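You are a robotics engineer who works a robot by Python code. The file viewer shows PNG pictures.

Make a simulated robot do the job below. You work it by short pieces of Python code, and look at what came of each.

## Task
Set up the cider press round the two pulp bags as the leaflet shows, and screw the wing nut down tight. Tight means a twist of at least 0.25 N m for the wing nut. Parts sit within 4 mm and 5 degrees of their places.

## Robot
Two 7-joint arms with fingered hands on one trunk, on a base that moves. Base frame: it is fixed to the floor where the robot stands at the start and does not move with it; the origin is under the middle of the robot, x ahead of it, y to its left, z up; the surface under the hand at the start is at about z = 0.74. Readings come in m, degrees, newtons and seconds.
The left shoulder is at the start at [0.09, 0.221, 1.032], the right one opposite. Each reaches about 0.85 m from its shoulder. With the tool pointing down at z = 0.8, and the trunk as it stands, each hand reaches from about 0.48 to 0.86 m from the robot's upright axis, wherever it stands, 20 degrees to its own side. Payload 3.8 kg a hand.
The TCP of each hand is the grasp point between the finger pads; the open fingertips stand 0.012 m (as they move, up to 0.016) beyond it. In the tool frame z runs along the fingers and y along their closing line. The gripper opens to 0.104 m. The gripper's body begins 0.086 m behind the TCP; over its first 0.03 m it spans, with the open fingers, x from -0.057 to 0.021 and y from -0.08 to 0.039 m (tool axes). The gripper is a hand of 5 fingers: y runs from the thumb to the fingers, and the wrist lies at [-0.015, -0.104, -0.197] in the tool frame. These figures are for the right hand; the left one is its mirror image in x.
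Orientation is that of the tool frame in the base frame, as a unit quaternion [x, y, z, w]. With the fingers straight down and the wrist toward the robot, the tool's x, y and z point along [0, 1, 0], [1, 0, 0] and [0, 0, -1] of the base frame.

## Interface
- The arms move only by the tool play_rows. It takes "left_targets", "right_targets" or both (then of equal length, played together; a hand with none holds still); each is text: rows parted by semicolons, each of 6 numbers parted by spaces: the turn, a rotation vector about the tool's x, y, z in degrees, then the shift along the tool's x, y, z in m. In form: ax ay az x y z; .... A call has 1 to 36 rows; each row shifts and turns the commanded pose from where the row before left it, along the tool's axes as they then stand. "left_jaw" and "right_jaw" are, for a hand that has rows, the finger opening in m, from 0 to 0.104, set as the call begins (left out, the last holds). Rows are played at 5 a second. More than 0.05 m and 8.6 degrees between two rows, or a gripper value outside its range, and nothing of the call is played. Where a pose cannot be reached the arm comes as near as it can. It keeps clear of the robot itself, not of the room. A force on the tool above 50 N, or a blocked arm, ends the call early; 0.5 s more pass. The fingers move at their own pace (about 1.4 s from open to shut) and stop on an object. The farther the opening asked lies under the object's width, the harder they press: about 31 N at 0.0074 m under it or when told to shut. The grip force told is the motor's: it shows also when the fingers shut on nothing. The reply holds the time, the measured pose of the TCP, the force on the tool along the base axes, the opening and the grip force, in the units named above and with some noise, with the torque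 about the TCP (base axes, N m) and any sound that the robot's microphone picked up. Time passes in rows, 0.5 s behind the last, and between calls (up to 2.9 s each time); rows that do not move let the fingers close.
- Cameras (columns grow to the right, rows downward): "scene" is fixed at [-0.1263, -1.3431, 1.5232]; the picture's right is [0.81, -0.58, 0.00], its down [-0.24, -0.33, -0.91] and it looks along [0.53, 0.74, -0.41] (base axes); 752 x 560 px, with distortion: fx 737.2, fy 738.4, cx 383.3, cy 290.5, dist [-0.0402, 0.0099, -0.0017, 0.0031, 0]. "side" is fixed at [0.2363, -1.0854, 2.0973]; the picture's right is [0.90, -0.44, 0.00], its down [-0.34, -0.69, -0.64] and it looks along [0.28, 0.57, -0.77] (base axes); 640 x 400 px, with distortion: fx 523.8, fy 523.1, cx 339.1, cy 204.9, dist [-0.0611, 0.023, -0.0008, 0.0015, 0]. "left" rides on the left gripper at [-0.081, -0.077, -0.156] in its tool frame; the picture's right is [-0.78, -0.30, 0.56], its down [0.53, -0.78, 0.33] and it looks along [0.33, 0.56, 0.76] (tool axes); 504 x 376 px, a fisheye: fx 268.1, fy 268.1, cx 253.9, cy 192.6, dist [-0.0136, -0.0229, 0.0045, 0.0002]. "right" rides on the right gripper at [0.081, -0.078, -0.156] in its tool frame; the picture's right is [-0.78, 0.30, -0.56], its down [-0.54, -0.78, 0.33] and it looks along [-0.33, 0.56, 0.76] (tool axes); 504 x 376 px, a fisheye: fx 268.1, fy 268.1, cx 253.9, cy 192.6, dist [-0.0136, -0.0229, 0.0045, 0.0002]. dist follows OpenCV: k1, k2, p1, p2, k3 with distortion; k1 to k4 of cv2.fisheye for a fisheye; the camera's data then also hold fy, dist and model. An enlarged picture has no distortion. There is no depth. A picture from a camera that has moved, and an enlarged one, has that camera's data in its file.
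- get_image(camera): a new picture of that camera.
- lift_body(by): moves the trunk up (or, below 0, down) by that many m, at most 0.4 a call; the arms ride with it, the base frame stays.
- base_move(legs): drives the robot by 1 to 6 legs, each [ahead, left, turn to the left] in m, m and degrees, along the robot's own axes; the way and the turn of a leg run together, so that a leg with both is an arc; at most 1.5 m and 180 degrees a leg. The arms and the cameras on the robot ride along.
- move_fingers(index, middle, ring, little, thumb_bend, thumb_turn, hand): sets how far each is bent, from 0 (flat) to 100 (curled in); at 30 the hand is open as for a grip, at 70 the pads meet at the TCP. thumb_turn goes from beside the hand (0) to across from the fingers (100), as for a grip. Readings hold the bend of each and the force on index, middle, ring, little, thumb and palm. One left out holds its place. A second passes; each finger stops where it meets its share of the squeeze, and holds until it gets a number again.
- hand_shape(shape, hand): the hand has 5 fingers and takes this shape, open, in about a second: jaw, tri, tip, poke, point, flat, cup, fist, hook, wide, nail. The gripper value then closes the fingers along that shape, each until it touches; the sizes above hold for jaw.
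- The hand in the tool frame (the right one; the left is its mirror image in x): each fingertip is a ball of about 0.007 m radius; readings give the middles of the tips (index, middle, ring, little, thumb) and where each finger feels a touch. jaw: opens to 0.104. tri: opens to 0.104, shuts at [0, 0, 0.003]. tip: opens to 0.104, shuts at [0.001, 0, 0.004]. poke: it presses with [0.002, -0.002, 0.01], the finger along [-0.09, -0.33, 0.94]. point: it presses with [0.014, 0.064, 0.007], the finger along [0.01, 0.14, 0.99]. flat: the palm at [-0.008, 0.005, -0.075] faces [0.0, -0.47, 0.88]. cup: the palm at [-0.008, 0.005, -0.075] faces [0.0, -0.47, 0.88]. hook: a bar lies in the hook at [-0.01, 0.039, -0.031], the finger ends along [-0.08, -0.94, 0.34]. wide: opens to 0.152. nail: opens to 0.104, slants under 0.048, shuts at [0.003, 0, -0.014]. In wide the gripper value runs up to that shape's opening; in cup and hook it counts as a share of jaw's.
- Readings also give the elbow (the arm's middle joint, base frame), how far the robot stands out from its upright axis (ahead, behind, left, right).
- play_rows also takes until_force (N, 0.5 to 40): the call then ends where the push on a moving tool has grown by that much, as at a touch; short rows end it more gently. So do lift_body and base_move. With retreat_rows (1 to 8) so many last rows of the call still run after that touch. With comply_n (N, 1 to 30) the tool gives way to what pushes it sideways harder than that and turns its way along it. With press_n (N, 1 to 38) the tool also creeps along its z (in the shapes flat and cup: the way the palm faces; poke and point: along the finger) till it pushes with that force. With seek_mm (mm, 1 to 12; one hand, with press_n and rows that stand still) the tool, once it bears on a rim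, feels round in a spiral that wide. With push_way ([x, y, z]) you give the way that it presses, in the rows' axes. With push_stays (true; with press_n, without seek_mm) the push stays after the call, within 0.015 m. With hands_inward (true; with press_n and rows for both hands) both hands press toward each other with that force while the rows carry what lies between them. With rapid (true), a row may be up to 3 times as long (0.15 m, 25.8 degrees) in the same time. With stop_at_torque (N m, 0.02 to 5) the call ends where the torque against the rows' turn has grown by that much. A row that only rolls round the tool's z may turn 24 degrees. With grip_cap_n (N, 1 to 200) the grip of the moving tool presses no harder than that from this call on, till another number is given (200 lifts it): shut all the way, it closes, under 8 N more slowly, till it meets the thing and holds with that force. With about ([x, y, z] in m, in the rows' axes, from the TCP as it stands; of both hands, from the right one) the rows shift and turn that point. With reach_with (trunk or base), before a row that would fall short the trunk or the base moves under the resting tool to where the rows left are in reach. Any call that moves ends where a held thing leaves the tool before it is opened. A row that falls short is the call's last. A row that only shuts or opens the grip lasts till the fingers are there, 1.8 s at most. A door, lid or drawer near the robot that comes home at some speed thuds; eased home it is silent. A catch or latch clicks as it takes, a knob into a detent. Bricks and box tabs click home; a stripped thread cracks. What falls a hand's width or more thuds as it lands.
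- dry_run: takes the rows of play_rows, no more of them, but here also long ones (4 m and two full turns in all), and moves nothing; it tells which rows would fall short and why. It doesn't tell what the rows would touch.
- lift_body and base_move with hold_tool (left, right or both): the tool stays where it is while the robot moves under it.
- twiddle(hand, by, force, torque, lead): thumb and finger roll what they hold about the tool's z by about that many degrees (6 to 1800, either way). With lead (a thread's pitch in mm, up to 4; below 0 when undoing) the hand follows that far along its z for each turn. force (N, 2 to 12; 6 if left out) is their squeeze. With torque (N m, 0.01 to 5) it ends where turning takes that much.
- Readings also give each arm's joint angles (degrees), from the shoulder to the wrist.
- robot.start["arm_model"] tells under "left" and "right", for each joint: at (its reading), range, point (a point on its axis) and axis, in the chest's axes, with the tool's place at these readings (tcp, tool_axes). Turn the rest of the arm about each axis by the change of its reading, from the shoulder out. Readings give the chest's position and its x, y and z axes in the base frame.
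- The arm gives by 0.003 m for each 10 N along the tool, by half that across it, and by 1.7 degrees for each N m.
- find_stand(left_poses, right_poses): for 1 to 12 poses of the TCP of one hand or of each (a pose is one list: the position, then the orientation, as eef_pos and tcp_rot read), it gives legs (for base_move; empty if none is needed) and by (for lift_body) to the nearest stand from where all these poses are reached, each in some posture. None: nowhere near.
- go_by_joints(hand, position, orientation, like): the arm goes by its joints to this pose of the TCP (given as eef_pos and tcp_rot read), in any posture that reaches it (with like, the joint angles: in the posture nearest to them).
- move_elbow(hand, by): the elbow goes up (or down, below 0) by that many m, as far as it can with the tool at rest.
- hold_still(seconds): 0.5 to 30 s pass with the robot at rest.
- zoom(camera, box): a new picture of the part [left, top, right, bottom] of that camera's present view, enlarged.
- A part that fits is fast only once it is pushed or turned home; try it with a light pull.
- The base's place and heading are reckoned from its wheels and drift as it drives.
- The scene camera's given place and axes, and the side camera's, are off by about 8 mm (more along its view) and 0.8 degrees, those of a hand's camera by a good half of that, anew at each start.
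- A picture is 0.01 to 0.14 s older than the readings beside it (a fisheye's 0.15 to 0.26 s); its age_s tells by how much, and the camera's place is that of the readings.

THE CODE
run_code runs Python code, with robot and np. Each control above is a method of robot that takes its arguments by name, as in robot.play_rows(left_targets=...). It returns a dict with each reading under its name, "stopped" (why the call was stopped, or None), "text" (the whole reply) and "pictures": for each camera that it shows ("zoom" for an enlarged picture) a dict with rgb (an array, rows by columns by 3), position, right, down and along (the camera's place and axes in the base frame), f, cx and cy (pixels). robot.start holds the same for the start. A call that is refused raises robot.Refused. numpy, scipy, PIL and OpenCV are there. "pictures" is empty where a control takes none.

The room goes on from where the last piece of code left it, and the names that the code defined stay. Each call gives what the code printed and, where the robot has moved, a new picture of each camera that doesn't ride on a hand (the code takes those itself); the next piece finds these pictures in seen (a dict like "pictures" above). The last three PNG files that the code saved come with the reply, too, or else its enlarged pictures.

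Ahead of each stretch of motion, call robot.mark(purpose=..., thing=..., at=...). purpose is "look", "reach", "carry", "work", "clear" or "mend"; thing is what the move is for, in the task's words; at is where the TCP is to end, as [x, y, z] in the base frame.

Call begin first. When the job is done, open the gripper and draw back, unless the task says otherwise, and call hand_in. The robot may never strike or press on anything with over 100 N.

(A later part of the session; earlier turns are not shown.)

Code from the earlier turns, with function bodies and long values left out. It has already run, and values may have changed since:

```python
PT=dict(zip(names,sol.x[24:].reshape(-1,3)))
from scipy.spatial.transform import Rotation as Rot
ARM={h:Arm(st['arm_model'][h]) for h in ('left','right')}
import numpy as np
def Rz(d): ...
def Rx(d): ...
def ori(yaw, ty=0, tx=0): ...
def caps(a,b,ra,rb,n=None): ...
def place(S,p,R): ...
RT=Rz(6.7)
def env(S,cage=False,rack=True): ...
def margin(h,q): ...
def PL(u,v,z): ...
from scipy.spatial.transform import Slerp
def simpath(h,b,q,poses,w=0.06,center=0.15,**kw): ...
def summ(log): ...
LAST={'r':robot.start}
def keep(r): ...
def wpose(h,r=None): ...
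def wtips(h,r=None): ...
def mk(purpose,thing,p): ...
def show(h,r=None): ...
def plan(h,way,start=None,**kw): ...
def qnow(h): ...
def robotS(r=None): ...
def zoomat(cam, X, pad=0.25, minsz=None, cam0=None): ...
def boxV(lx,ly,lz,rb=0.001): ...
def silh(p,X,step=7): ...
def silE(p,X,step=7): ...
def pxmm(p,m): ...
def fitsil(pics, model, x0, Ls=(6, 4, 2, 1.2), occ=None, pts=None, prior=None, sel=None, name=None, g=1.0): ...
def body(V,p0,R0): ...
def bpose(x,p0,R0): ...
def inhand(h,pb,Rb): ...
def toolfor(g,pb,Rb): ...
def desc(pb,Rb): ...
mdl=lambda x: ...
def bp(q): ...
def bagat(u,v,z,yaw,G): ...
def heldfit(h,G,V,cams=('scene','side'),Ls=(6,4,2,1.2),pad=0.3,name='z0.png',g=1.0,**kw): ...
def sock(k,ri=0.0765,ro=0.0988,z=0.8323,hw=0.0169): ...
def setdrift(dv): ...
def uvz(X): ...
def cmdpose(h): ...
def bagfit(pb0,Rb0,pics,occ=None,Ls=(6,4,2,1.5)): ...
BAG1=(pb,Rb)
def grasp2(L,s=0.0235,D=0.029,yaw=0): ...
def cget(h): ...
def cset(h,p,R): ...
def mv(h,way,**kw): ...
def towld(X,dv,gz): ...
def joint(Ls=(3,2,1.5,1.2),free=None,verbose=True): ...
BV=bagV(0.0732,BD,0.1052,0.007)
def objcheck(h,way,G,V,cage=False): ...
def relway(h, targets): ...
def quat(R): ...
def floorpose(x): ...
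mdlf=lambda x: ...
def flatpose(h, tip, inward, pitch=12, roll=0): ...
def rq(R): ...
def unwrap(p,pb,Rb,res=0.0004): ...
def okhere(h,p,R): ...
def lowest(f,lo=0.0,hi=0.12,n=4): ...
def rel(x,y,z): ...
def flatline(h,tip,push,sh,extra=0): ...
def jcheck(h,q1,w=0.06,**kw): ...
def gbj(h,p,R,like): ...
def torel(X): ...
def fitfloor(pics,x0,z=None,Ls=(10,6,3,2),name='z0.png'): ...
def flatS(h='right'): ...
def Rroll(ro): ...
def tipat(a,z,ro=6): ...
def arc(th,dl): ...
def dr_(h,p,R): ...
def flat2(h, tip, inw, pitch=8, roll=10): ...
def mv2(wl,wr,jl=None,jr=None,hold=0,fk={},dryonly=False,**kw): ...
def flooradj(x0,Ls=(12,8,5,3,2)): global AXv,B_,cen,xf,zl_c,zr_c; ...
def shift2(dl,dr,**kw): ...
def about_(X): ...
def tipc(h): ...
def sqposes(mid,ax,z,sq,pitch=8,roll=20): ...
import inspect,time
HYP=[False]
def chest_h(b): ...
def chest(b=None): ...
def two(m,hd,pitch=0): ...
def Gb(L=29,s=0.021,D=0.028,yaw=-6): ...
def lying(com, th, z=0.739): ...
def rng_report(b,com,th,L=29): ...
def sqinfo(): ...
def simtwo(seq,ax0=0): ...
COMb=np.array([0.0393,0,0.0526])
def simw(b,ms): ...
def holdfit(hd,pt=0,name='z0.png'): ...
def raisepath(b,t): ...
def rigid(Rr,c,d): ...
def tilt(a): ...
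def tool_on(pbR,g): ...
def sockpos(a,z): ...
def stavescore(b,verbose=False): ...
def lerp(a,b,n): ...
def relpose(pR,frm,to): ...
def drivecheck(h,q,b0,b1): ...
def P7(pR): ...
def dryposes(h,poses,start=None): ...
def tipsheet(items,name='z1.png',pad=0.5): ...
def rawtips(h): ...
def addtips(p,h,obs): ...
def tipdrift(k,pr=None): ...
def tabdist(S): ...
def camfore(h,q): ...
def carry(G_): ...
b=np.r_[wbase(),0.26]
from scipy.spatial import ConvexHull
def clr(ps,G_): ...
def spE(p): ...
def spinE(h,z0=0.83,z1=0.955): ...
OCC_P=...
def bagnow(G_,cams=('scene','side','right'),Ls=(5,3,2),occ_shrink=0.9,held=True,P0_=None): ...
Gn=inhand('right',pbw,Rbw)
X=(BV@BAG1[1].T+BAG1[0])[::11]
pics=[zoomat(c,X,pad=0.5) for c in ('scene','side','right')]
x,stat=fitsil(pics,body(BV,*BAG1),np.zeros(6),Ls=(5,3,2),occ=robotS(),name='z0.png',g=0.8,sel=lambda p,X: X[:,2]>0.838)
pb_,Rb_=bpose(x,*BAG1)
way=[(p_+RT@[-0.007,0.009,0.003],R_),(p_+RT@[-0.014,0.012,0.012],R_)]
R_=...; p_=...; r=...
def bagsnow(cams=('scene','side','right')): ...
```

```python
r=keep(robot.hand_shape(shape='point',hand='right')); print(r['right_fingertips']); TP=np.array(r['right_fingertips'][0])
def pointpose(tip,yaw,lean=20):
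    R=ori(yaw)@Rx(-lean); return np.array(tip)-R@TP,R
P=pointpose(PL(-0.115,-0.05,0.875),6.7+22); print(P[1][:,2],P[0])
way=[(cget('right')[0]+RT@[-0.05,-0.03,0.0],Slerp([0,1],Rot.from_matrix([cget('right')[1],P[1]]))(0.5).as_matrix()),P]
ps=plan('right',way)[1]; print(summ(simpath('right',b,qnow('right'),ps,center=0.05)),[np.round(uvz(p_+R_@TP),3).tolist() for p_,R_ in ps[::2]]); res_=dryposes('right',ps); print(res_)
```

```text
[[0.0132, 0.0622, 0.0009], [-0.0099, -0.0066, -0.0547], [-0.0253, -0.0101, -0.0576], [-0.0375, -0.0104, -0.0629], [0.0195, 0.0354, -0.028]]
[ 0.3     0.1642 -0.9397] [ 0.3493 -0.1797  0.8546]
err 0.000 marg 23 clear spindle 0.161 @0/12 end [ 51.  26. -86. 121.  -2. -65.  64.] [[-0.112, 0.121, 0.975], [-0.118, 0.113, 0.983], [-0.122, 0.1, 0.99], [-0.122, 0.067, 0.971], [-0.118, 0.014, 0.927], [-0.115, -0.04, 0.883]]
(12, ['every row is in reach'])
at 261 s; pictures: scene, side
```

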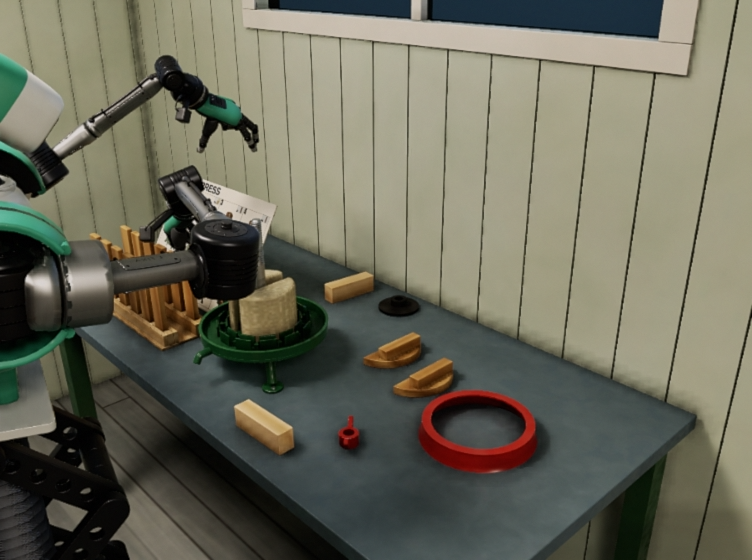

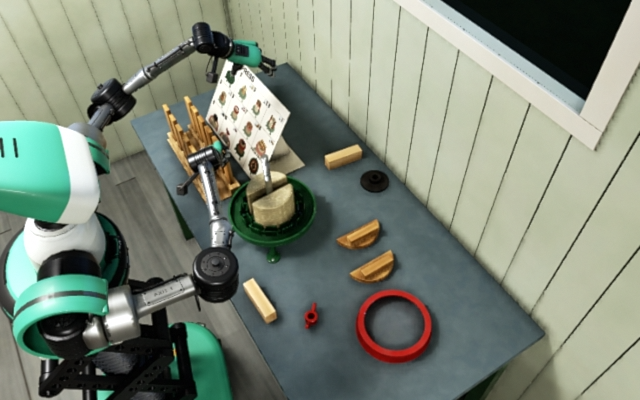

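```python
mk('mend','first pulp bag, turned by the thumb',P[0]); r=mv('right',way,fk=dict(v=0.035))
BB=bagsnow(('scene','side','right'))
o2=tipsheet([('side','right',[0,4]),('scene','right',[0,4])],pad=0.5,name='z2.png')
```

```text
right t=264.0 stop: None p [ 0.3481 -0.178   0.8536] yaw 28.9 z [ 0.301  0.165 -0.939] F [-0.2, 0.6, -0.1] M [-0.01, -0.01, 0.01] w 0.0001 g 0.0 [0.0, 0.0, 0.0, 0.0, 0.1, 0.1] q [52.2, 26.0, -87.2, 120.8, -2.0, -64.7, 64.9] 
   >> right joints allow a turn about the tool's z of: [80.0, -350.0]
   >> stops so far: 2
[(113, 0.21), (74, 0.13), (63, 0.9)] p [ 0.4987 -0.0774  0.8095] yaw -79.10 tilt [0.32 0.28] [-0.0042 -0.0001  0.8095] com [-0.001  -0.0391  0.8623]
[(63, 0.14), (64, 0.23), (38, 0.96)] p [ 0.5051 -0.0768  0.8101] yaw 99.28 tilt [ 0.44 -0.07] [ 0.0022 -0.0003  0.8101] com [0.0009 0.0389 0.8628]
side right (397, 640, 3) [[356.0, 183.0], [284.0, 208.0]] px/mm 2.405692587313178
scene right (561, 752, 3) [[423.0, 286.0], [328.0, 278.0]] px/mm 3.6009145577248223
at 264 s; pictures: scene, side, z0.png, z1.png, z2.png
```

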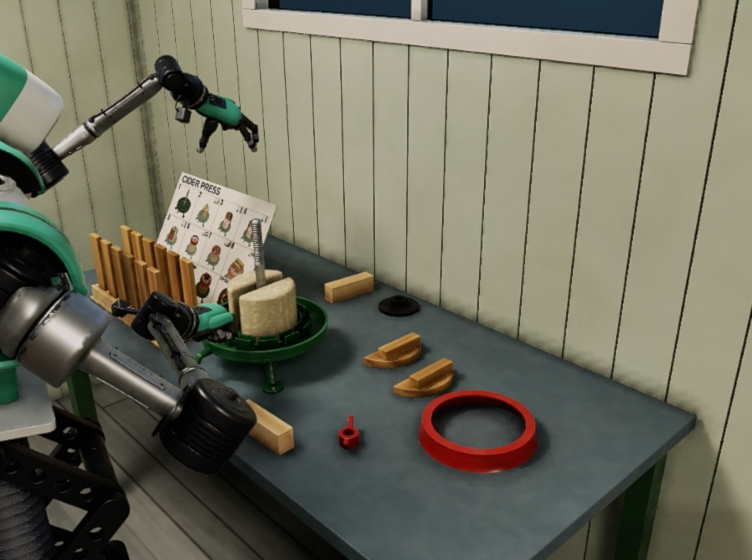

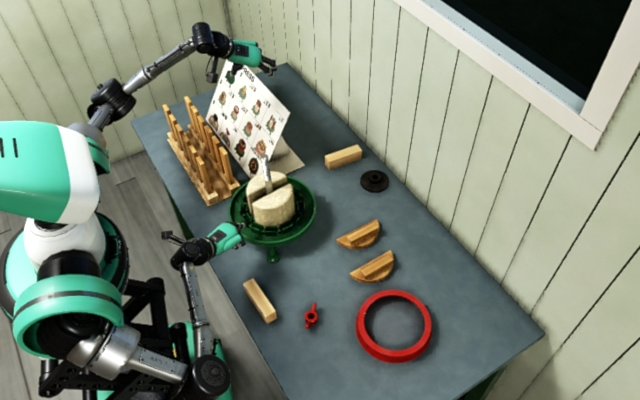

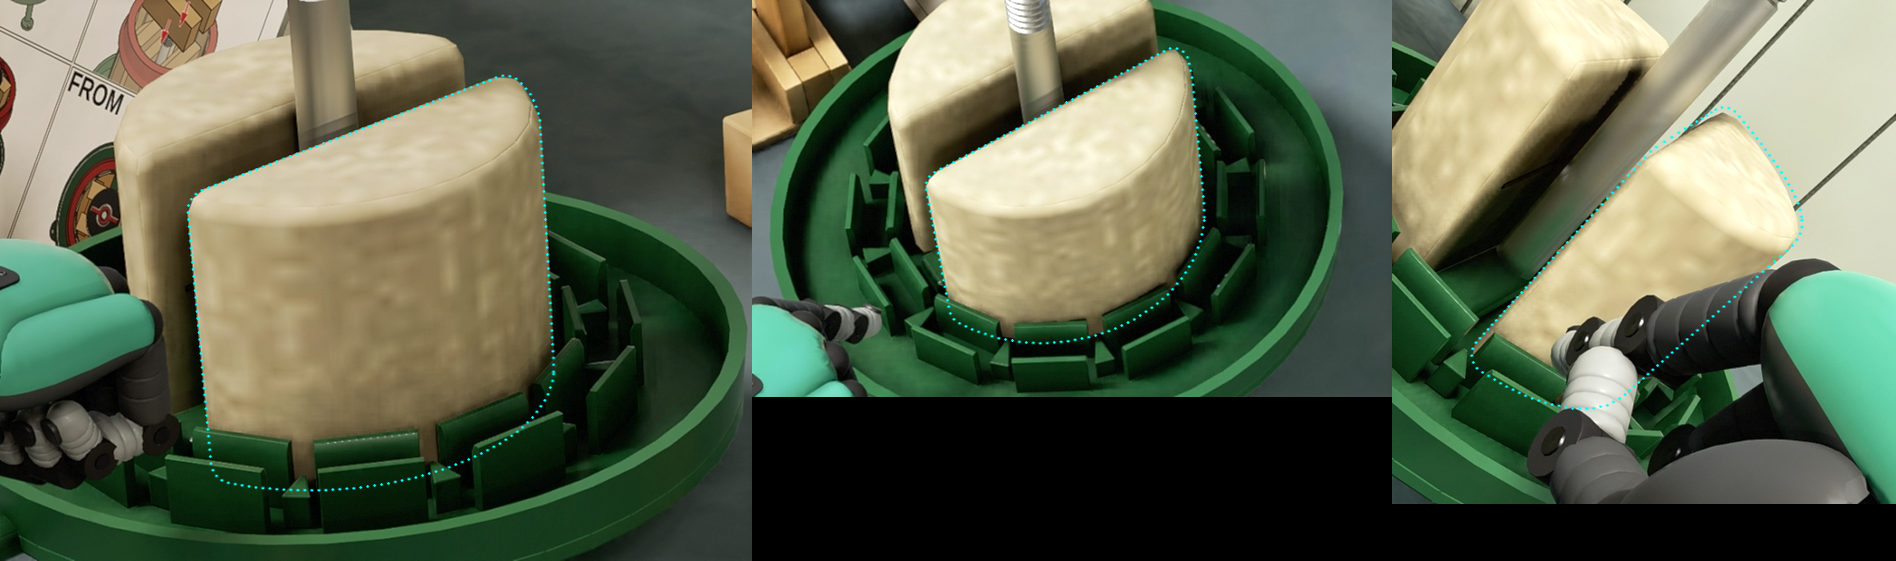

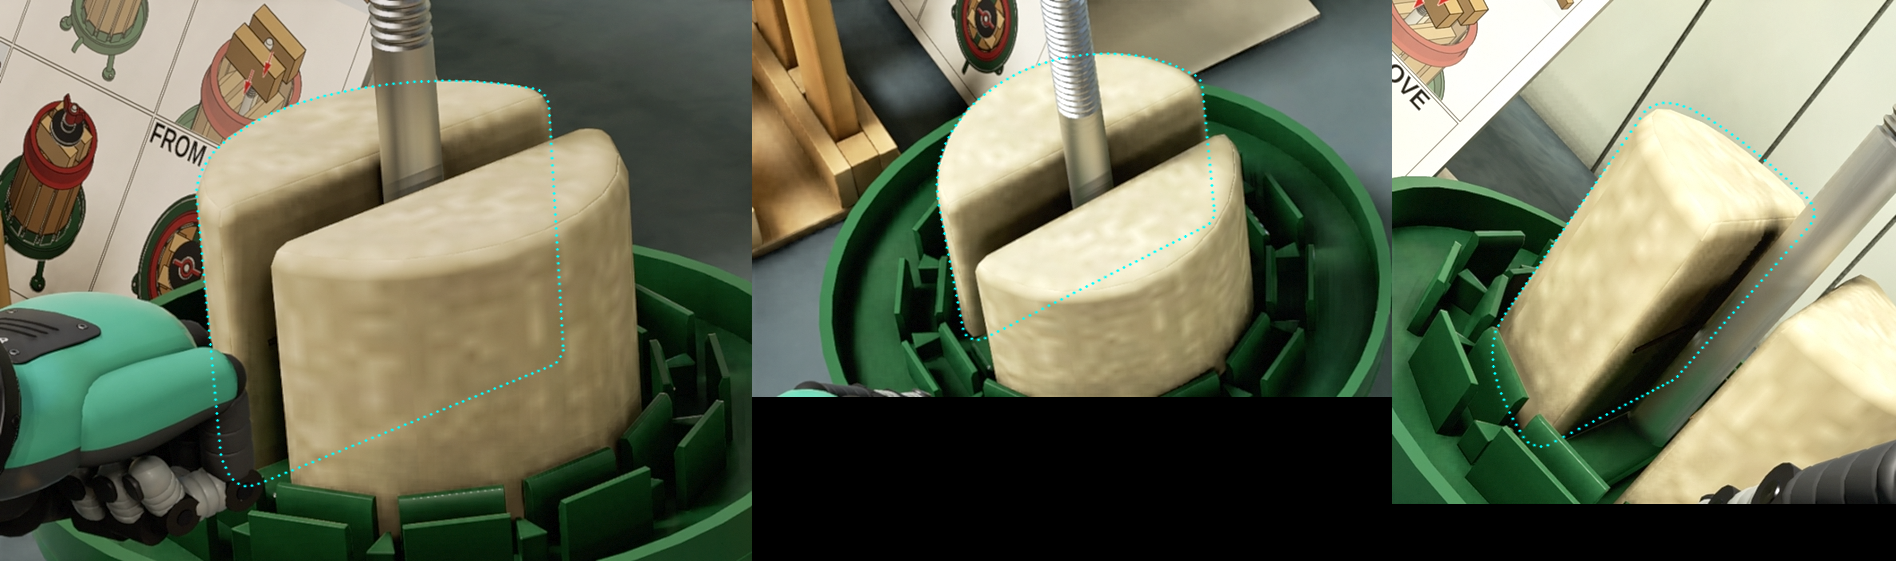

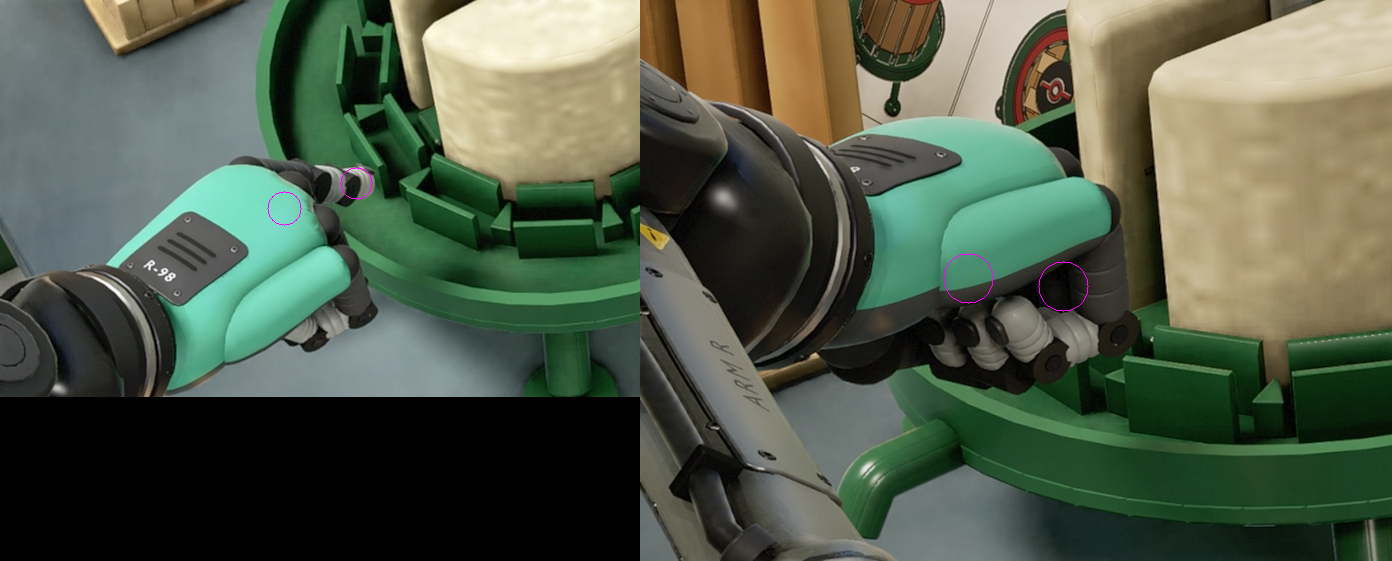

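```python
a_=np.radians(206); cpt=np.array([-0.0042+0.0805*np.cos(a_),-0.0001+0.0805*np.sin(a_),0.857]); dpush=np.array([0.62,0.78,0])
way=[pointpose(PL(*(cpt-0.012*np.array([0.85,0.52,0])+[0,0,0.002])),28.7),pointpose(PL(*cpt),28.7)+(0.005,),pointpose(PL(*(cpt+0.006*dpush)),28.7)+(0.003,)]
mk('mend','first pulp bag, turned by the thumb',way[-1][0]); r=mv('right',way,fk=dict(v=0.015,sig=0.4),hold=1); print(uvz(wtips('right')[0]))
def bag1now(B_0,cams=('scene','side')):
    X=(BV@B_0[1].T+B_0[0])[::11]; pics=[zoomat(c,X,pad=0.4) for c in cams]
    x,stat=fitsil(pics,body(BV,*B_0),np.zeros(6),Ls=(5,3,2),occ=robotS(),name='z0.png',g=0.8,sel=lambda p,X: X[:,2]>0.838); pb_,Rb_=bpose(x,*B_0); print(stat,desc(pb_,Rb_),uvz(pb_),'com',uvz(pb_+Rb_@COMb)); return pb_,Rb_
B1_=bag1now(BB[0])
```

```text
right t=266.5 stop: None p [ 0.3862 -0.1565  0.8362] yaw 29.0 z [ 0.3    0.165 -0.939] F [-1.2, -0.8, -0.9] M [-0.01, 0.03, 0.0] w 0.0959 g 0.1 [1.3, 0.1, 0.0, 0.0, 0.1, 0.1] q [53.5, 20.0, -86.7, 109.7, -0.5, -59.6, 64.3] 
   >> right_touch: [[0.0099, 0.0673, 0.0055], -, -, -, -]
   >> right joints allow a turn about the tool's z of: [80.0, -70.0]
   >> stops so far: 2
[-0.078  -0.0316  0.8562]
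[(87, 0.12), (70, 0.14)] p [ 0.4993 -0.0794  0.8095] yaw -79.53 tilt [0.37 1.51] [-0.0039 -0.0022  0.8095] com [-0.0008 -0.04    0.863 ]
at 267 s; pictures: scene, side, z0.png
```

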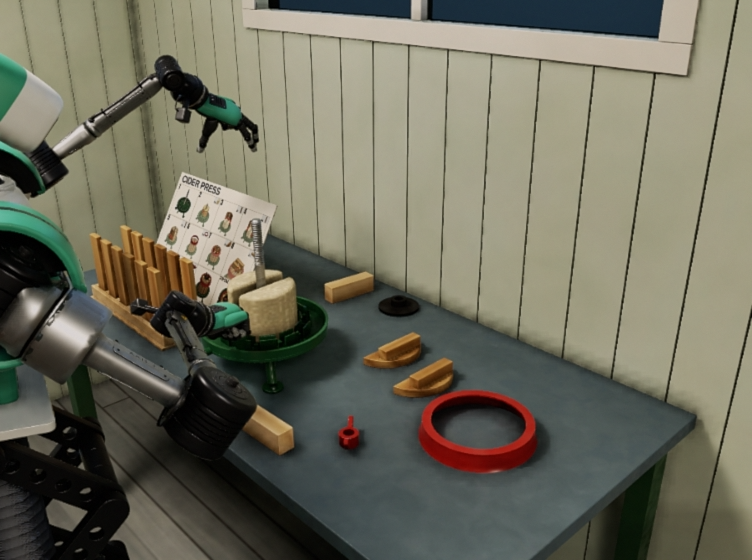

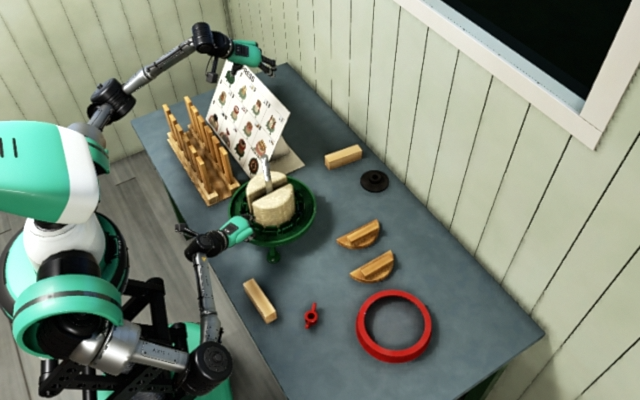

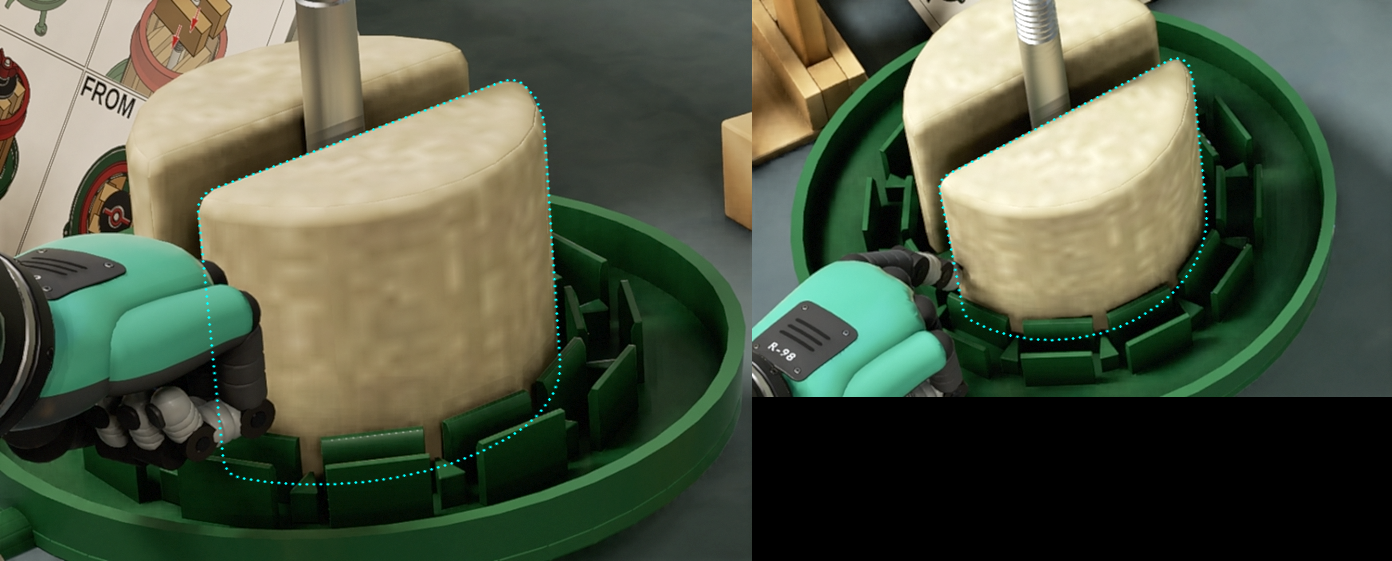

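```python
p_,R_=cget('right'); r=mv('right',[(p_+RT@(0.0055*np.array([0.8,0.6,0])),R_)],fk=dict(v=0.002,sig=0.3)); print(uvz(wtips('right')[0]))
B1_=bag1now(BB[0])
```

```text
right t=267.9 stop: None p [ 0.3912 -0.1511  0.8363] yaw 29.0 z [ 0.301  0.167 -0.939] F [-1.3, -0.7, 0.9] M [0.05, -0.1, 0.05] w 0.0 g 0.0 [2.4, 0.0, 0.0, 0.0, 0.0, 0.1] q [53.6, 19.0, -86.5, 108.3, -0.3, -59.0, 64.0] 
   >> right_touch: [[0.0109, 0.0692, 0.0048], -, -, -, -]
   >> right joints allow a turn about the tool's z of: [80.0, -70.0]
   >> stops so far: 2
[-0.07   -0.025   0.8591]
[(88, 0.1), (70, 0.11)] p [ 0.5072 -0.0751  0.8094] yaw -83.50 tilt [0.45 1.22] [0.0045 0.0012 0.8094] com [ 0.0049 -0.037   0.8628]
at 268 s; pictures: scene, side, z0.png
```

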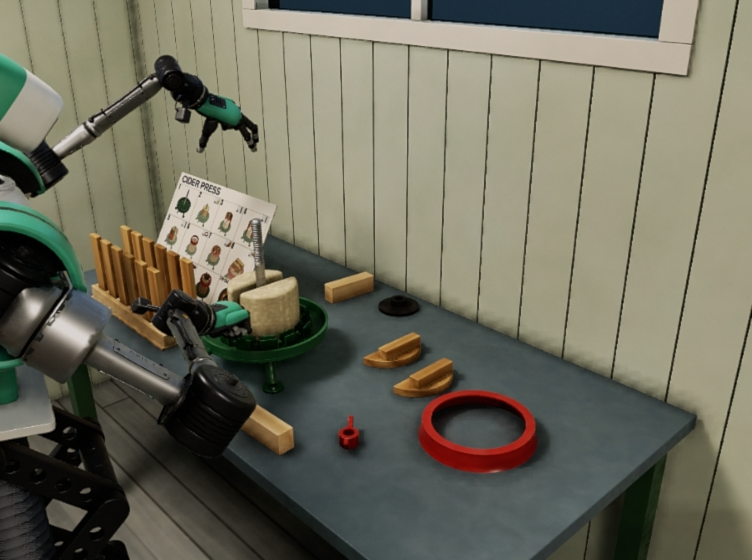

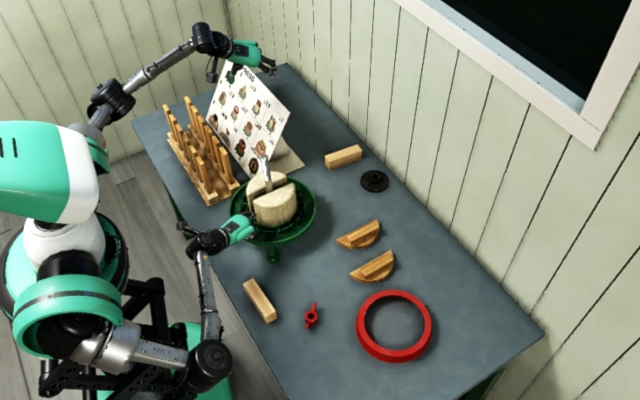

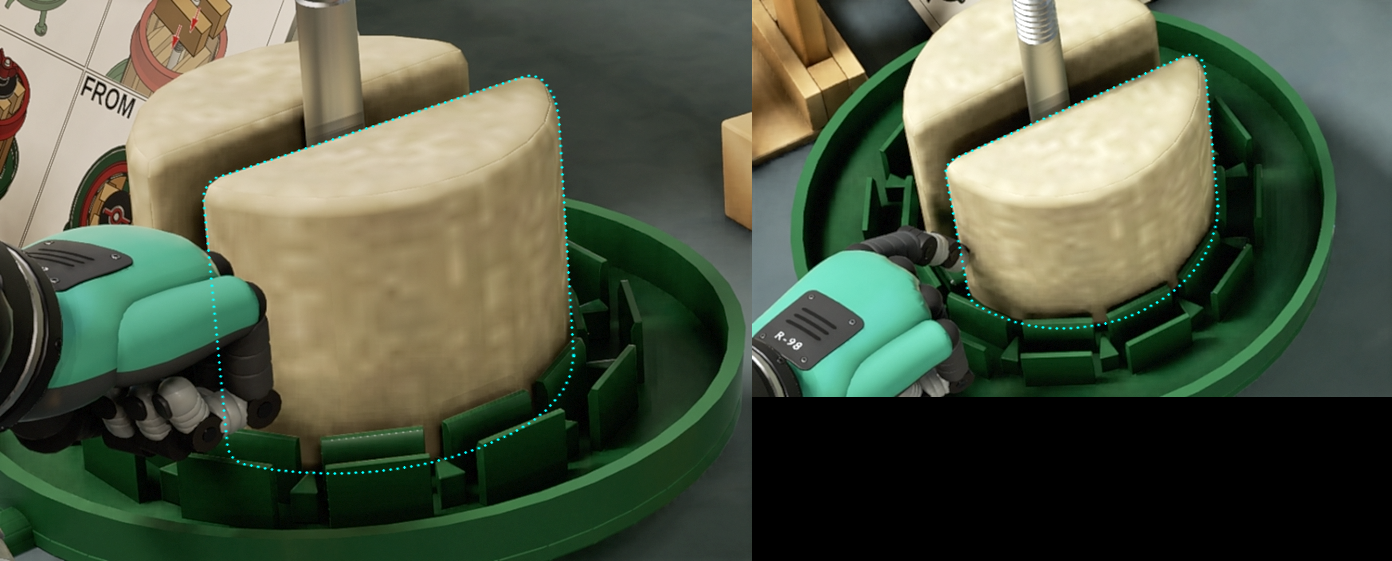

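```python
def pointpose(tip,yaw,lean=20,ty=0):
    R=ori(yaw,ty)@Rx(-lean); return np.array(tip)-R@TP,R
way=[pointpose(PL(-0.09,-0.045,0.868),28.7),pointpose(PL(-0.065,-0.115,0.90),45,15,3),pointpose(PL(0.03,-0.125,0.90),70,12,8),pointpose(PL(0.092,-0.062,0.872),85,10,12),pointpose(PL(0.082,-0.0425,0.858),85,10,12)+(0.008,)]
ps=plan('right',way,v=0.03)[1]; print(summ(simpath('right',b,qnow('right'),ps,center=0.05)))
Sp=np.vstack([caps([0.0132,0.0622,0.0009],[0.010,0.055,-0.04],0.007,0.0097),caps([0.010,0.055,-0.04],[0.007,0.03,-0.08],0.0097,0.0105),caps([0.0195,0.0354,-0.028],[0.015,-0.02,-0.06],0.008,0.014)]+[caps([x_,0.015,-0.036],[x_,0.03,-0.08],0.011,0.011) for x_ in (-0.011,-0.029,-0.046)]+[caps([x_,0.015,-0.036],[x_,-0.01,-0.05],0.011,0.009) for x_ in (-0.011,-0.029,-0.046)])
Hq=ConvexHull(BV[::5]@B1_[1].T+B1_[0]).equations
def dbag(S): return (S[:,:3]@Hq[:,:3].T+Hq[:,3]).max(1)-S[:,3]
print([round(float(dbag(place(Sp,*p_)).min()),3) for p_ in ps],min(env(place(Sp,*p_))['base'] for p_ in ps))
endp=pointpose(PL(0.0677,-0.0421,0.858),85,10,12); print(np.round(dbag(place(Sp,*endp)),4)[:16])
res_=dryposes('right',ps+[endp]); print(res_)
```

```text
err 0.082 marg 0 clear base 0.170 @16/17 end [ 74.  -8. -71.  27. 110. -67. -69.]
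[0.008, 0.023, 0.032, 0.042, 0.05, 0.049, 0.044, 0.044, 0.045, 0.04, 0.032, 0.028, 0.025, 0.022, 0.016, 0.011, 0.009] 0.019000000000000024
[-0.003  -0.0015 -0.      0.0015  0.003   0.0046  0.0062  0.0078  0.0095  0.0112  0.0112  0.0144  0.0175  0.0207  0.024   0.0276]
(18, ['right hand would fall short: row 11, 12, 13, 14 (row 11: the arm is stretched; short by 0.009 m and 2.0 degrees; the last pose is in reach with the trunk moved by -0.15 m; with reach_with the robot looks for a place from which the rows are in reach)'])
at 268 s; pictures: scene, side
```

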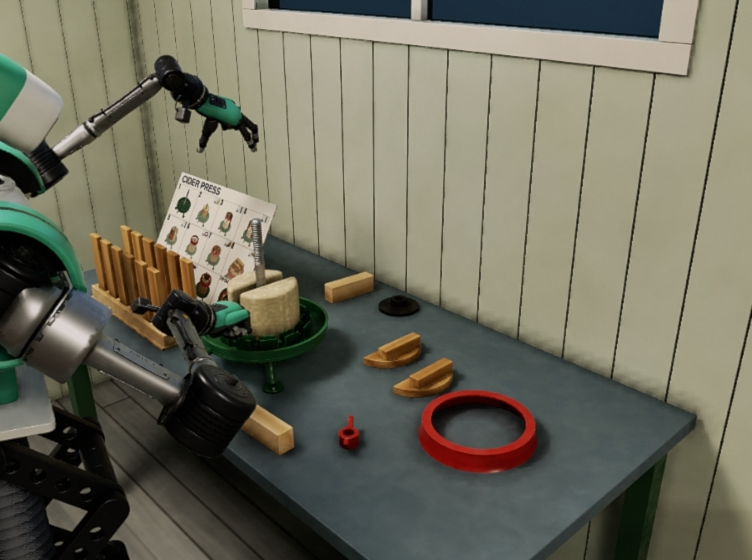

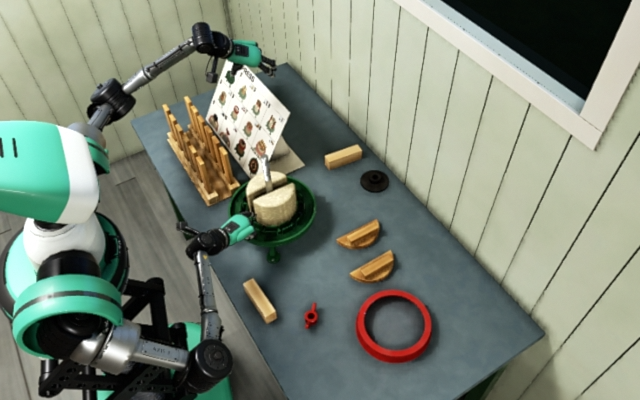

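```python
c_,Rc_=chest(); SHW=c_+Rc_@ARM['right'].pt[1]
for yw in (45,55,65,75):
    for ln in (0,10,20):
        o_=''
        for ty in (-5,0,5,10):
            P=pointpose(PL(0.0677,-0.0421,0.86),yw,ln,ty); P2=pointpose(PL(0.083,-0.05,0.862),yw,ln,ty); w_=P2[0]+P2[1]@[-0.015,-0.104,-0.197]
            Hs=dbag(place(Sp,P[0]+RT@[0.004,0,0],P[1])); o_+='  ty%d r%.3f c%.4f/%.3f'%(ty,np.linalg.norm(w_-SHW),Hs[3:18].min(),Hs[18:].min())
        print(yw,ln,o_)
```

```text
45 0   ty-5 r0.574 c-0.0052/-0.013  ty0 r0.580 c-0.0008/-0.011  ty5 r0.588 c0.0009/-0.008  ty10 r0.596 c0.0020/-0.006
45 10   ty-5 r0.554 c-0.0060/-0.013  ty0 r0.560 c-0.0018/-0.010  ty5 r0.567 c0.0002/-0.008  ty10 r0.574 c0.0013/-0.006
45 20   ty-5 r0.544 c-0.0060/-0.011  ty0 r0.549 c-0.0025/-0.010  ty5 r0.555 c-0.0004/-0.008  ty10 r0.561 c0.0007/-0.007
55 0   ty-5 r0.588 c-0.0031/-0.008  ty0 r0.598 c0.0002/-0.006  ty5 r0.609 c0.0014/-0.003  ty10 r0.620 c0.0026/-0.001
55 10   ty-5 r0.572 c-0.0025/-0.007  ty0 r0.581 c-0.0001/-0.005  ty5 r0.590 c0.0011/-0.003  ty10 r0.600 c0.0022/-0.001
55 20   ty-5 r0.565 c-0.0019/-0.005  ty0 r0.573 c-0.0002/-0.004  ty5 r0.580 c0.0009/-0.002  ty10 r0.588 c0.0019/-0.001
65 0   ty-5 r0.608 c-0.0019/-0.003  ty0 r0.620 c0.0007/-0.001  ty5 r0.633 c0.0019/0.001  ty10 r0.647 c0.0030/0.004
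65 10   ty-5 r0.596 c-0.0005/-0.001  ty0 r0.607 c0.0008/0.001  ty5 r0.618 c0.0019/0.002  ty10 r0.630 c0.0030/0.004
65 20   ty-5 r0.593 c-0.0000/0.001  ty0 r0.602 c0.0010/0.002  ty5 r0.611 c0.0020/0.004  ty10 r0.621 c0.0030/0.005
75 0   ty-5 r0.631 c-0.0007/0.001  ty0 r0.646 c0.0011/0.004  ty5 r0.661 c0.0022/0.006  ty10 r0.676 c0.0034/0.008
75 10   ty-5 r0.624 c0.0005/0.004  ty0 r0.637 c0.0016/0.006  ty5 r0.650 c0.0027/0.008  ty10 r0.663 c0.0038/0.009
75 20   ty-5 r0.625 c0.0011/0.007  ty0 r0.636 c0.0021/0.008  ty5 r0.646 c0.0031/0.009  ty10 r0.656 c0.0041/0.011
at 268 s; pictures: none, as the robot has not moved
```

```python
def swivel(h,bb,p,R):
    # all elbow places for a pose; returns joint angles (branch J6<0) by tracing the null space
    c,Rc=chest(bb); A=ARM[h]; pl=Rc.T@(p-c); Rl=Rc.T@R; w=pl+Rl@np.array([0.015 if h=='left' else -0.015,-0.104,-0.197])
    d=np.linalg.norm(w-A.pt[1])
    if d>0.615: return -100*(d-0.615)-1,None
    best=(-50,None)
    for s_ in ([50,30,-55,90,40,-70,20],[80,50,-80,90,60,-60,20],[30,20,-25,90,30,-80,10]):
        yw=np.degrees(np.arctan2(Rl[1,1],Rl[0,1])); q0=np.radians(s_); q0[6]=np.radians(40+yw*1.15 if h=='left' else 40-yw*1.15)
        q,e=A.ik(pl,Rl,q0,margin=0.0)
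        m_=margin(h,q) if e<1e-3 else -100*e
        if m_>best[0]: best=(m_,q)
    return best
ALT={0:[0],30:[30],60:[60,-120],90:[-90],120:[-60],150:[-30],180:[0],-150:[30,-150],-120:[-120,60],-90:[-90],-60:[-60],-30:[-30]}
def standscore(bb,verbose=False):
    HYP[0]=True; bb=np.array(bb,float); o={}
    for k in ('F0','F5','N0','N5'):
        P=np.array(PT[k]); o[k]=min(swivel('left',bb,np.r_[P[:2],z],ori(6.7))[0] for z in (0.9,1.02))
    for a,ys in ALT.items():
        v_=[min(swivel('left',bb,sockpos(a,z),ori(6.7+yw))[0] for z in (0.965,1.05)) for yw in ys]; o[a]=max(v_)
        if verbose: print(a,ys,np.round(v_))
    HYP[0]=False
    if verbose: print({k:round(float(v)) for k,v in o.items()})
    return min(o.values()),min(o,key=o.get)
t0=time.time(); R_=[]
for L_ in (0.36,0.44):
  for x_ in (-0.04,0.0,0.04):
    for y_ in (-0.1,-0.17,-0.24):
      for hd_ in (-5,7,20):
        s_=standscore((x_,y_,hd_,L_)); R_.append((s_[0],s_[1],(x_,y_,hd_,L_)))
R_.sort(key=lambda t:-t[0]); print(time.time()-t0)
for r_ in R_[:12]: print(r_)
standscore(R_[0][2],True)
```

```text
15.858141899108887
(np.float64(16.24269329281341), 'N0', (0.0, -0.24, 7, 0.44))
(np.float64(15.558268938354157), 'N0', (-0.04, -0.24, -5, 0.44))
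(np.float64(13.500557319731291), -150, (-0.04, -0.24, 7, 0.36))
(np.float64(13.02370229991072), 'N0', (0.04, -0.17, 20, 0.44))
(np.float64(12.944451853469802), -150, (0.0, -0.24, 20, 0.36))
(np.float64(10.911612757210934), 'N0', (0.0, -0.17, 7, 0.44))
(np.float64(10.90055819536883), 'N0', (-0.04, -0.17, 7, 0.36))
(np.float64(10.631833249506395), -120, (-0.04, -0.17, 7, 0.44))
(np.float64(10.012292865286152), 'N0', (-0.04, -0.17, -5, 0.44))
(np.float64(9.983680192155894), 'N0', (0.04, -0.24, 7, 0.44))
(np.float64(9.748367438795325), -150, (0.0, -0.17, 20, 0.36))
(np.float64(9.433784987856441), 'N0', (0.0, -0.24, -5, 0.44))
0 [0] [50.]
30 [30] [37.]
60 [60, -120] [21. -4.]
90 [-90] [45.]
120 [-60] [42.]
150 [-30] [24.]
180 [0] [21.]
-150 [30, -150] [16. 18.]
-120 [-120, 60] [34.  7.]
-90 [-90] [44.]
-60 [-60] [47.]
-30 [-30] [49.]
{'F0': 31, 'F5': 36, 'N0': 16, 'N5': 45, 0: 50, 30: 37, 60: 21, 90: 45, 120: 42, 150: 24, 180: 21, -150: 18, -120: 34, -90: 44, -60: 47, -30: 49}
at 268 s; pictures: none, as the robot has not moved
```

```python
YW,LN,TY=62,21,10
way=[pointpose(PL(-0.09,-0.045,0.868),28.7),pointpose(PL(-0.065,-0.115,0.90),38,20,3),pointpose(PL(0.03,-0.125,0.90),52,20,7),pointpose(PL(0.088,-0.066,0.875),YW,LN,TY),pointpose(PL(0.080,-0.0425,0.86),YW,LN,TY)+(0.008,)]
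ps=plan('right',way,v=0.03)[1]; print([round(float(dbag(place(Sp,*p_)).min()),3) for p_ in ps],min(env(place(Sp,*p_))['base'] for p_ in ps))
endp=pointpose(PL(0.0677,-0.0421,0.86),YW,LN,TY); res_=dryposes('right',ps+[endp]); print(res_)
if 'every row' in res_[1][0]:
    mk('mend','first pulp bag, 4 mm off its place',endp[0]); r=mv('right',way,fk=dict(v=0.03),hold=1); print(uvz(wtips('right')[0]))
    B1_=bag1now(B1_); o2=tipsheet([('side','right',[0,4]),('scene','right',[0,4])],pad=0.5,name='z2.png')
```

```text
[0.008, 0.023, 0.034, 0.044, 0.051, 0.047, 0.045, 0.045, 0.041, 0.032, 0.027, 0.024, 0.019, 0.014, 0.009, 0.008] 0.021000000000000026
(17, ['every row is in reach'])
right t=271.6 stop: None p [ 0.5673 -0.1653  0.8357] yaw 58.4 z [ 0.023  0.39  -0.921] F [0.1, -0.2, -0.8] M [0.01, -0.03, 0.03] w 0.0961 g 0.1 [0.1, 0.1, 0.0, 0.0, 0.0, 0.0] q [70.1, -0.8, -77.1, 37.6, 119.0, -39.7, -58.1] 
   >> right joints allow a turn about the tool's z of: [10.0, -10.0]
   >> stops so far: 2
[ 0.0791 -0.041   0.8613]
[(29, 0.17), (75, 0.08)] p [ 0.5053 -0.0828  0.8093] yaw -82.50 tilt [1.1  5.26] [ 0.0017 -0.0063  0.8093] com [ 0.0038 -0.0407  0.8651]
side right (397, 640, 3) [[325.0, 174.0], [313.0, 225.0]] px/mm 2.2663870769322503
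scene right (561, 752, 3) [[377.0, 273.0], [379.0, 290.0]] px/mm 3.302957645993053
at 272 s; pictures: scene, side, z0.png, z2.png
```

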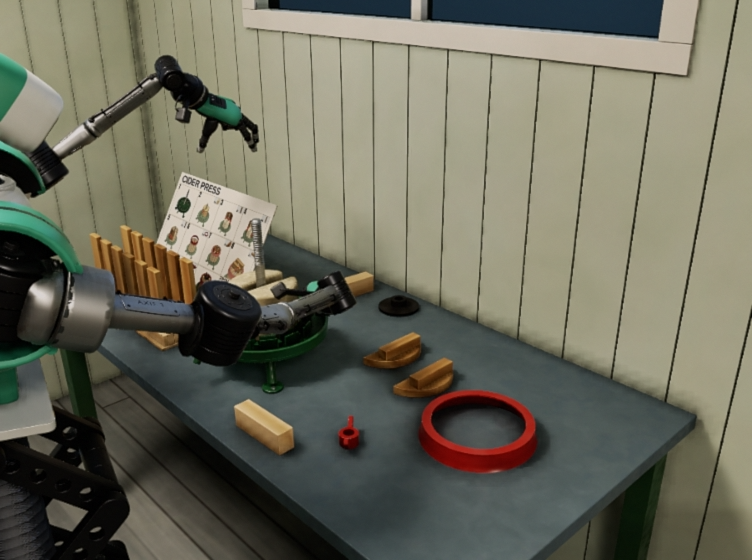

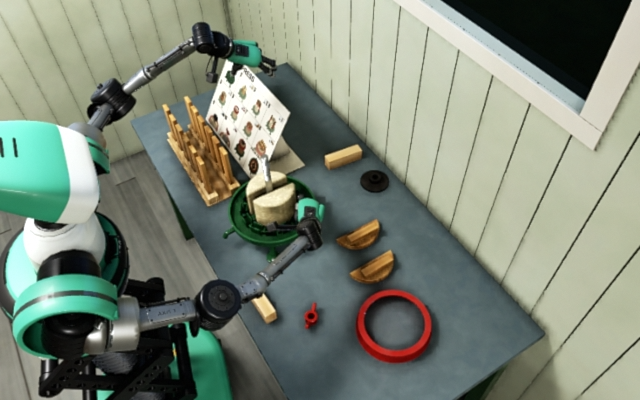

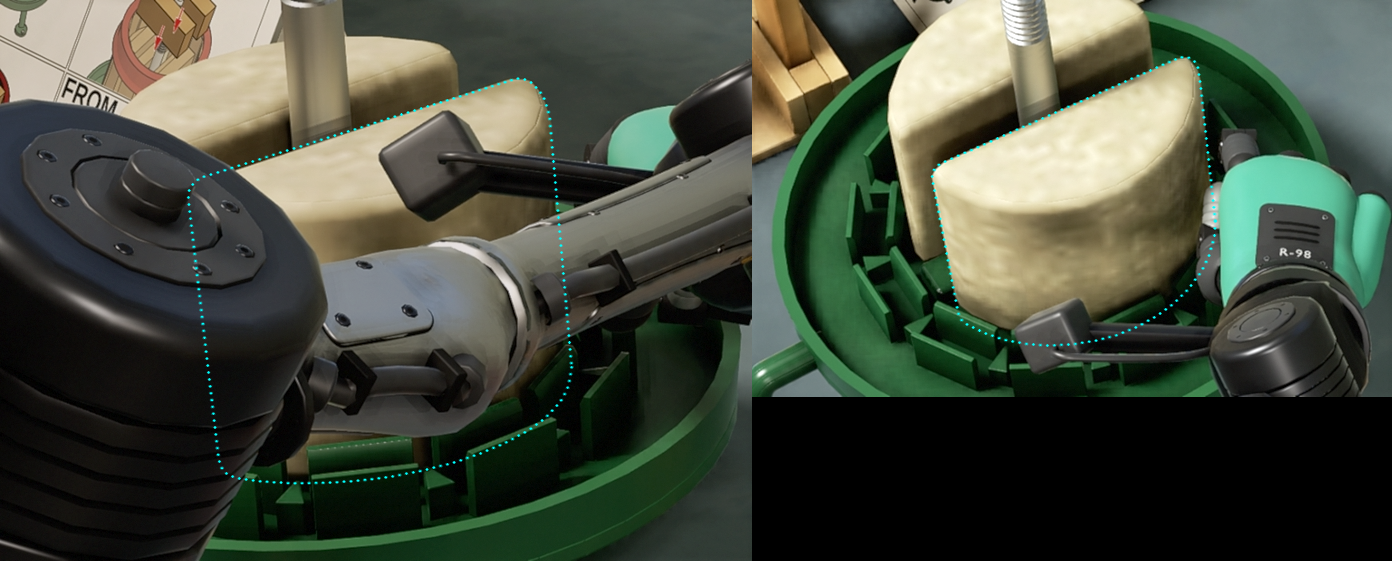

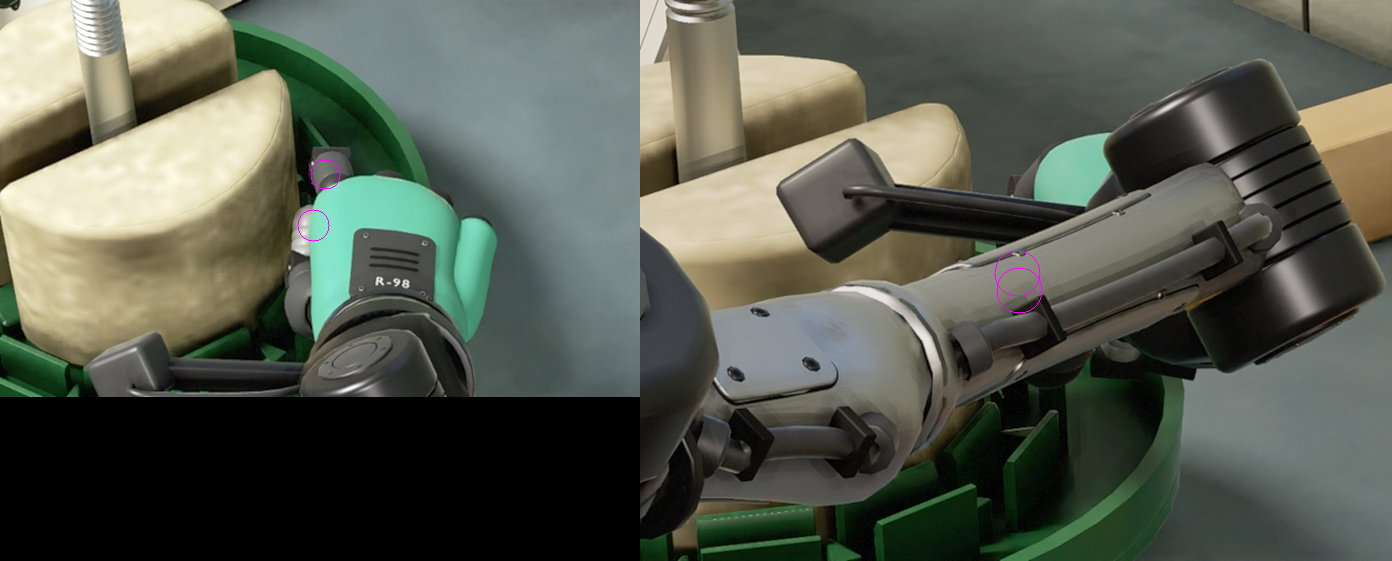

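```python
def flatfit(V,p0,yaw0,cams=('scene','side'),occ=None,zmin=0.838,name='z0.png',Ls=(4,2.5,1.5),pad=0.4,freez=False,g=0.8):
    X=(V@Rz(yaw0).T+p0)[::max(1,len(V)//300)]; pics=[p for p in [zoomat(c,X,pad=pad) for c in cams] if p is not None]
    md=lambda x: V@Rz(yaw0+np.degrees(x[2])).T+p0+[x[0],x[1],x[3] if freez else 0]
    x,stat=fitsil(pics,md,np.zeros(4 if freez else 3),Ls=Ls,occ=robotS() if occ is None else np.vstack([robotS(),occ]),name=name,g=g,sel=lambda p,X: X[:,2]>zmin)
    p_=p0+[x[0],x[1],x[3] if freez else 0]; yw=yaw0+np.degrees(x[2]); print(stat,'uvz',uvz(p_),'yaw-6.7: %.2f'%(yw-6.7)); return p_,yw
p1_,y1_=flatfit(BV,PL(0.0045,0.001,0.8095),-83.3)
tipend=np.array([0.0008+0.0795*np.cos(np.radians(-32)),0.0795*np.sin(np.radians(-32)),0.86])
r=mv('right',relway('right',[pointpose(PL(*(tipend+[0.0012,0,0])),YW,LN,TY)]),fk=dict(v=0.003,sig=0.3),hold=3); print(uvz(wtips('right')[0]))
p1_,y1_=flatfit(BV,PL(0.003,0.001,0.8095),-83.3)
```

```text
[(28, 0.14), (73, 0.14)] uvz [0.0058 0.0035 0.8095] yaw-6.7: -90.69
right t=273.3 stop: None p [ 0.5579 -0.1684  0.8389] yaw 58.0 z [ 0.027  0.393 -0.919] F [1.6, -0.7, -0.2] M [0.0, 0.01, -0.06] w 0.0 g 0.2 [1.1, 0.0, 0.0, 0.0, 0.1, 0.1] q [69.6, 3.0, -78.8, 44.9, 117.2, -36.7, -53.7] 
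   >> left_mean force: [-0.03, 0.07, 0.19]
   >> right_mean force: [1.11, 0.08, -0.13]
   >> right_touch: [[0.0197, 0.0614, 0.001], -, -, -, -]
   >> right joints allow a turn about the tool's z of: [10.0, -10.0]
   >> stops so far: 2
[ 0.0695 -0.0435  0.8631]
[(30, 0.16), (72, 0.14)] uvz [0.0058 0.0035 0.8095] yaw-6.7: -90.67
at 273 s; pictures: scene, side, z0.png
```

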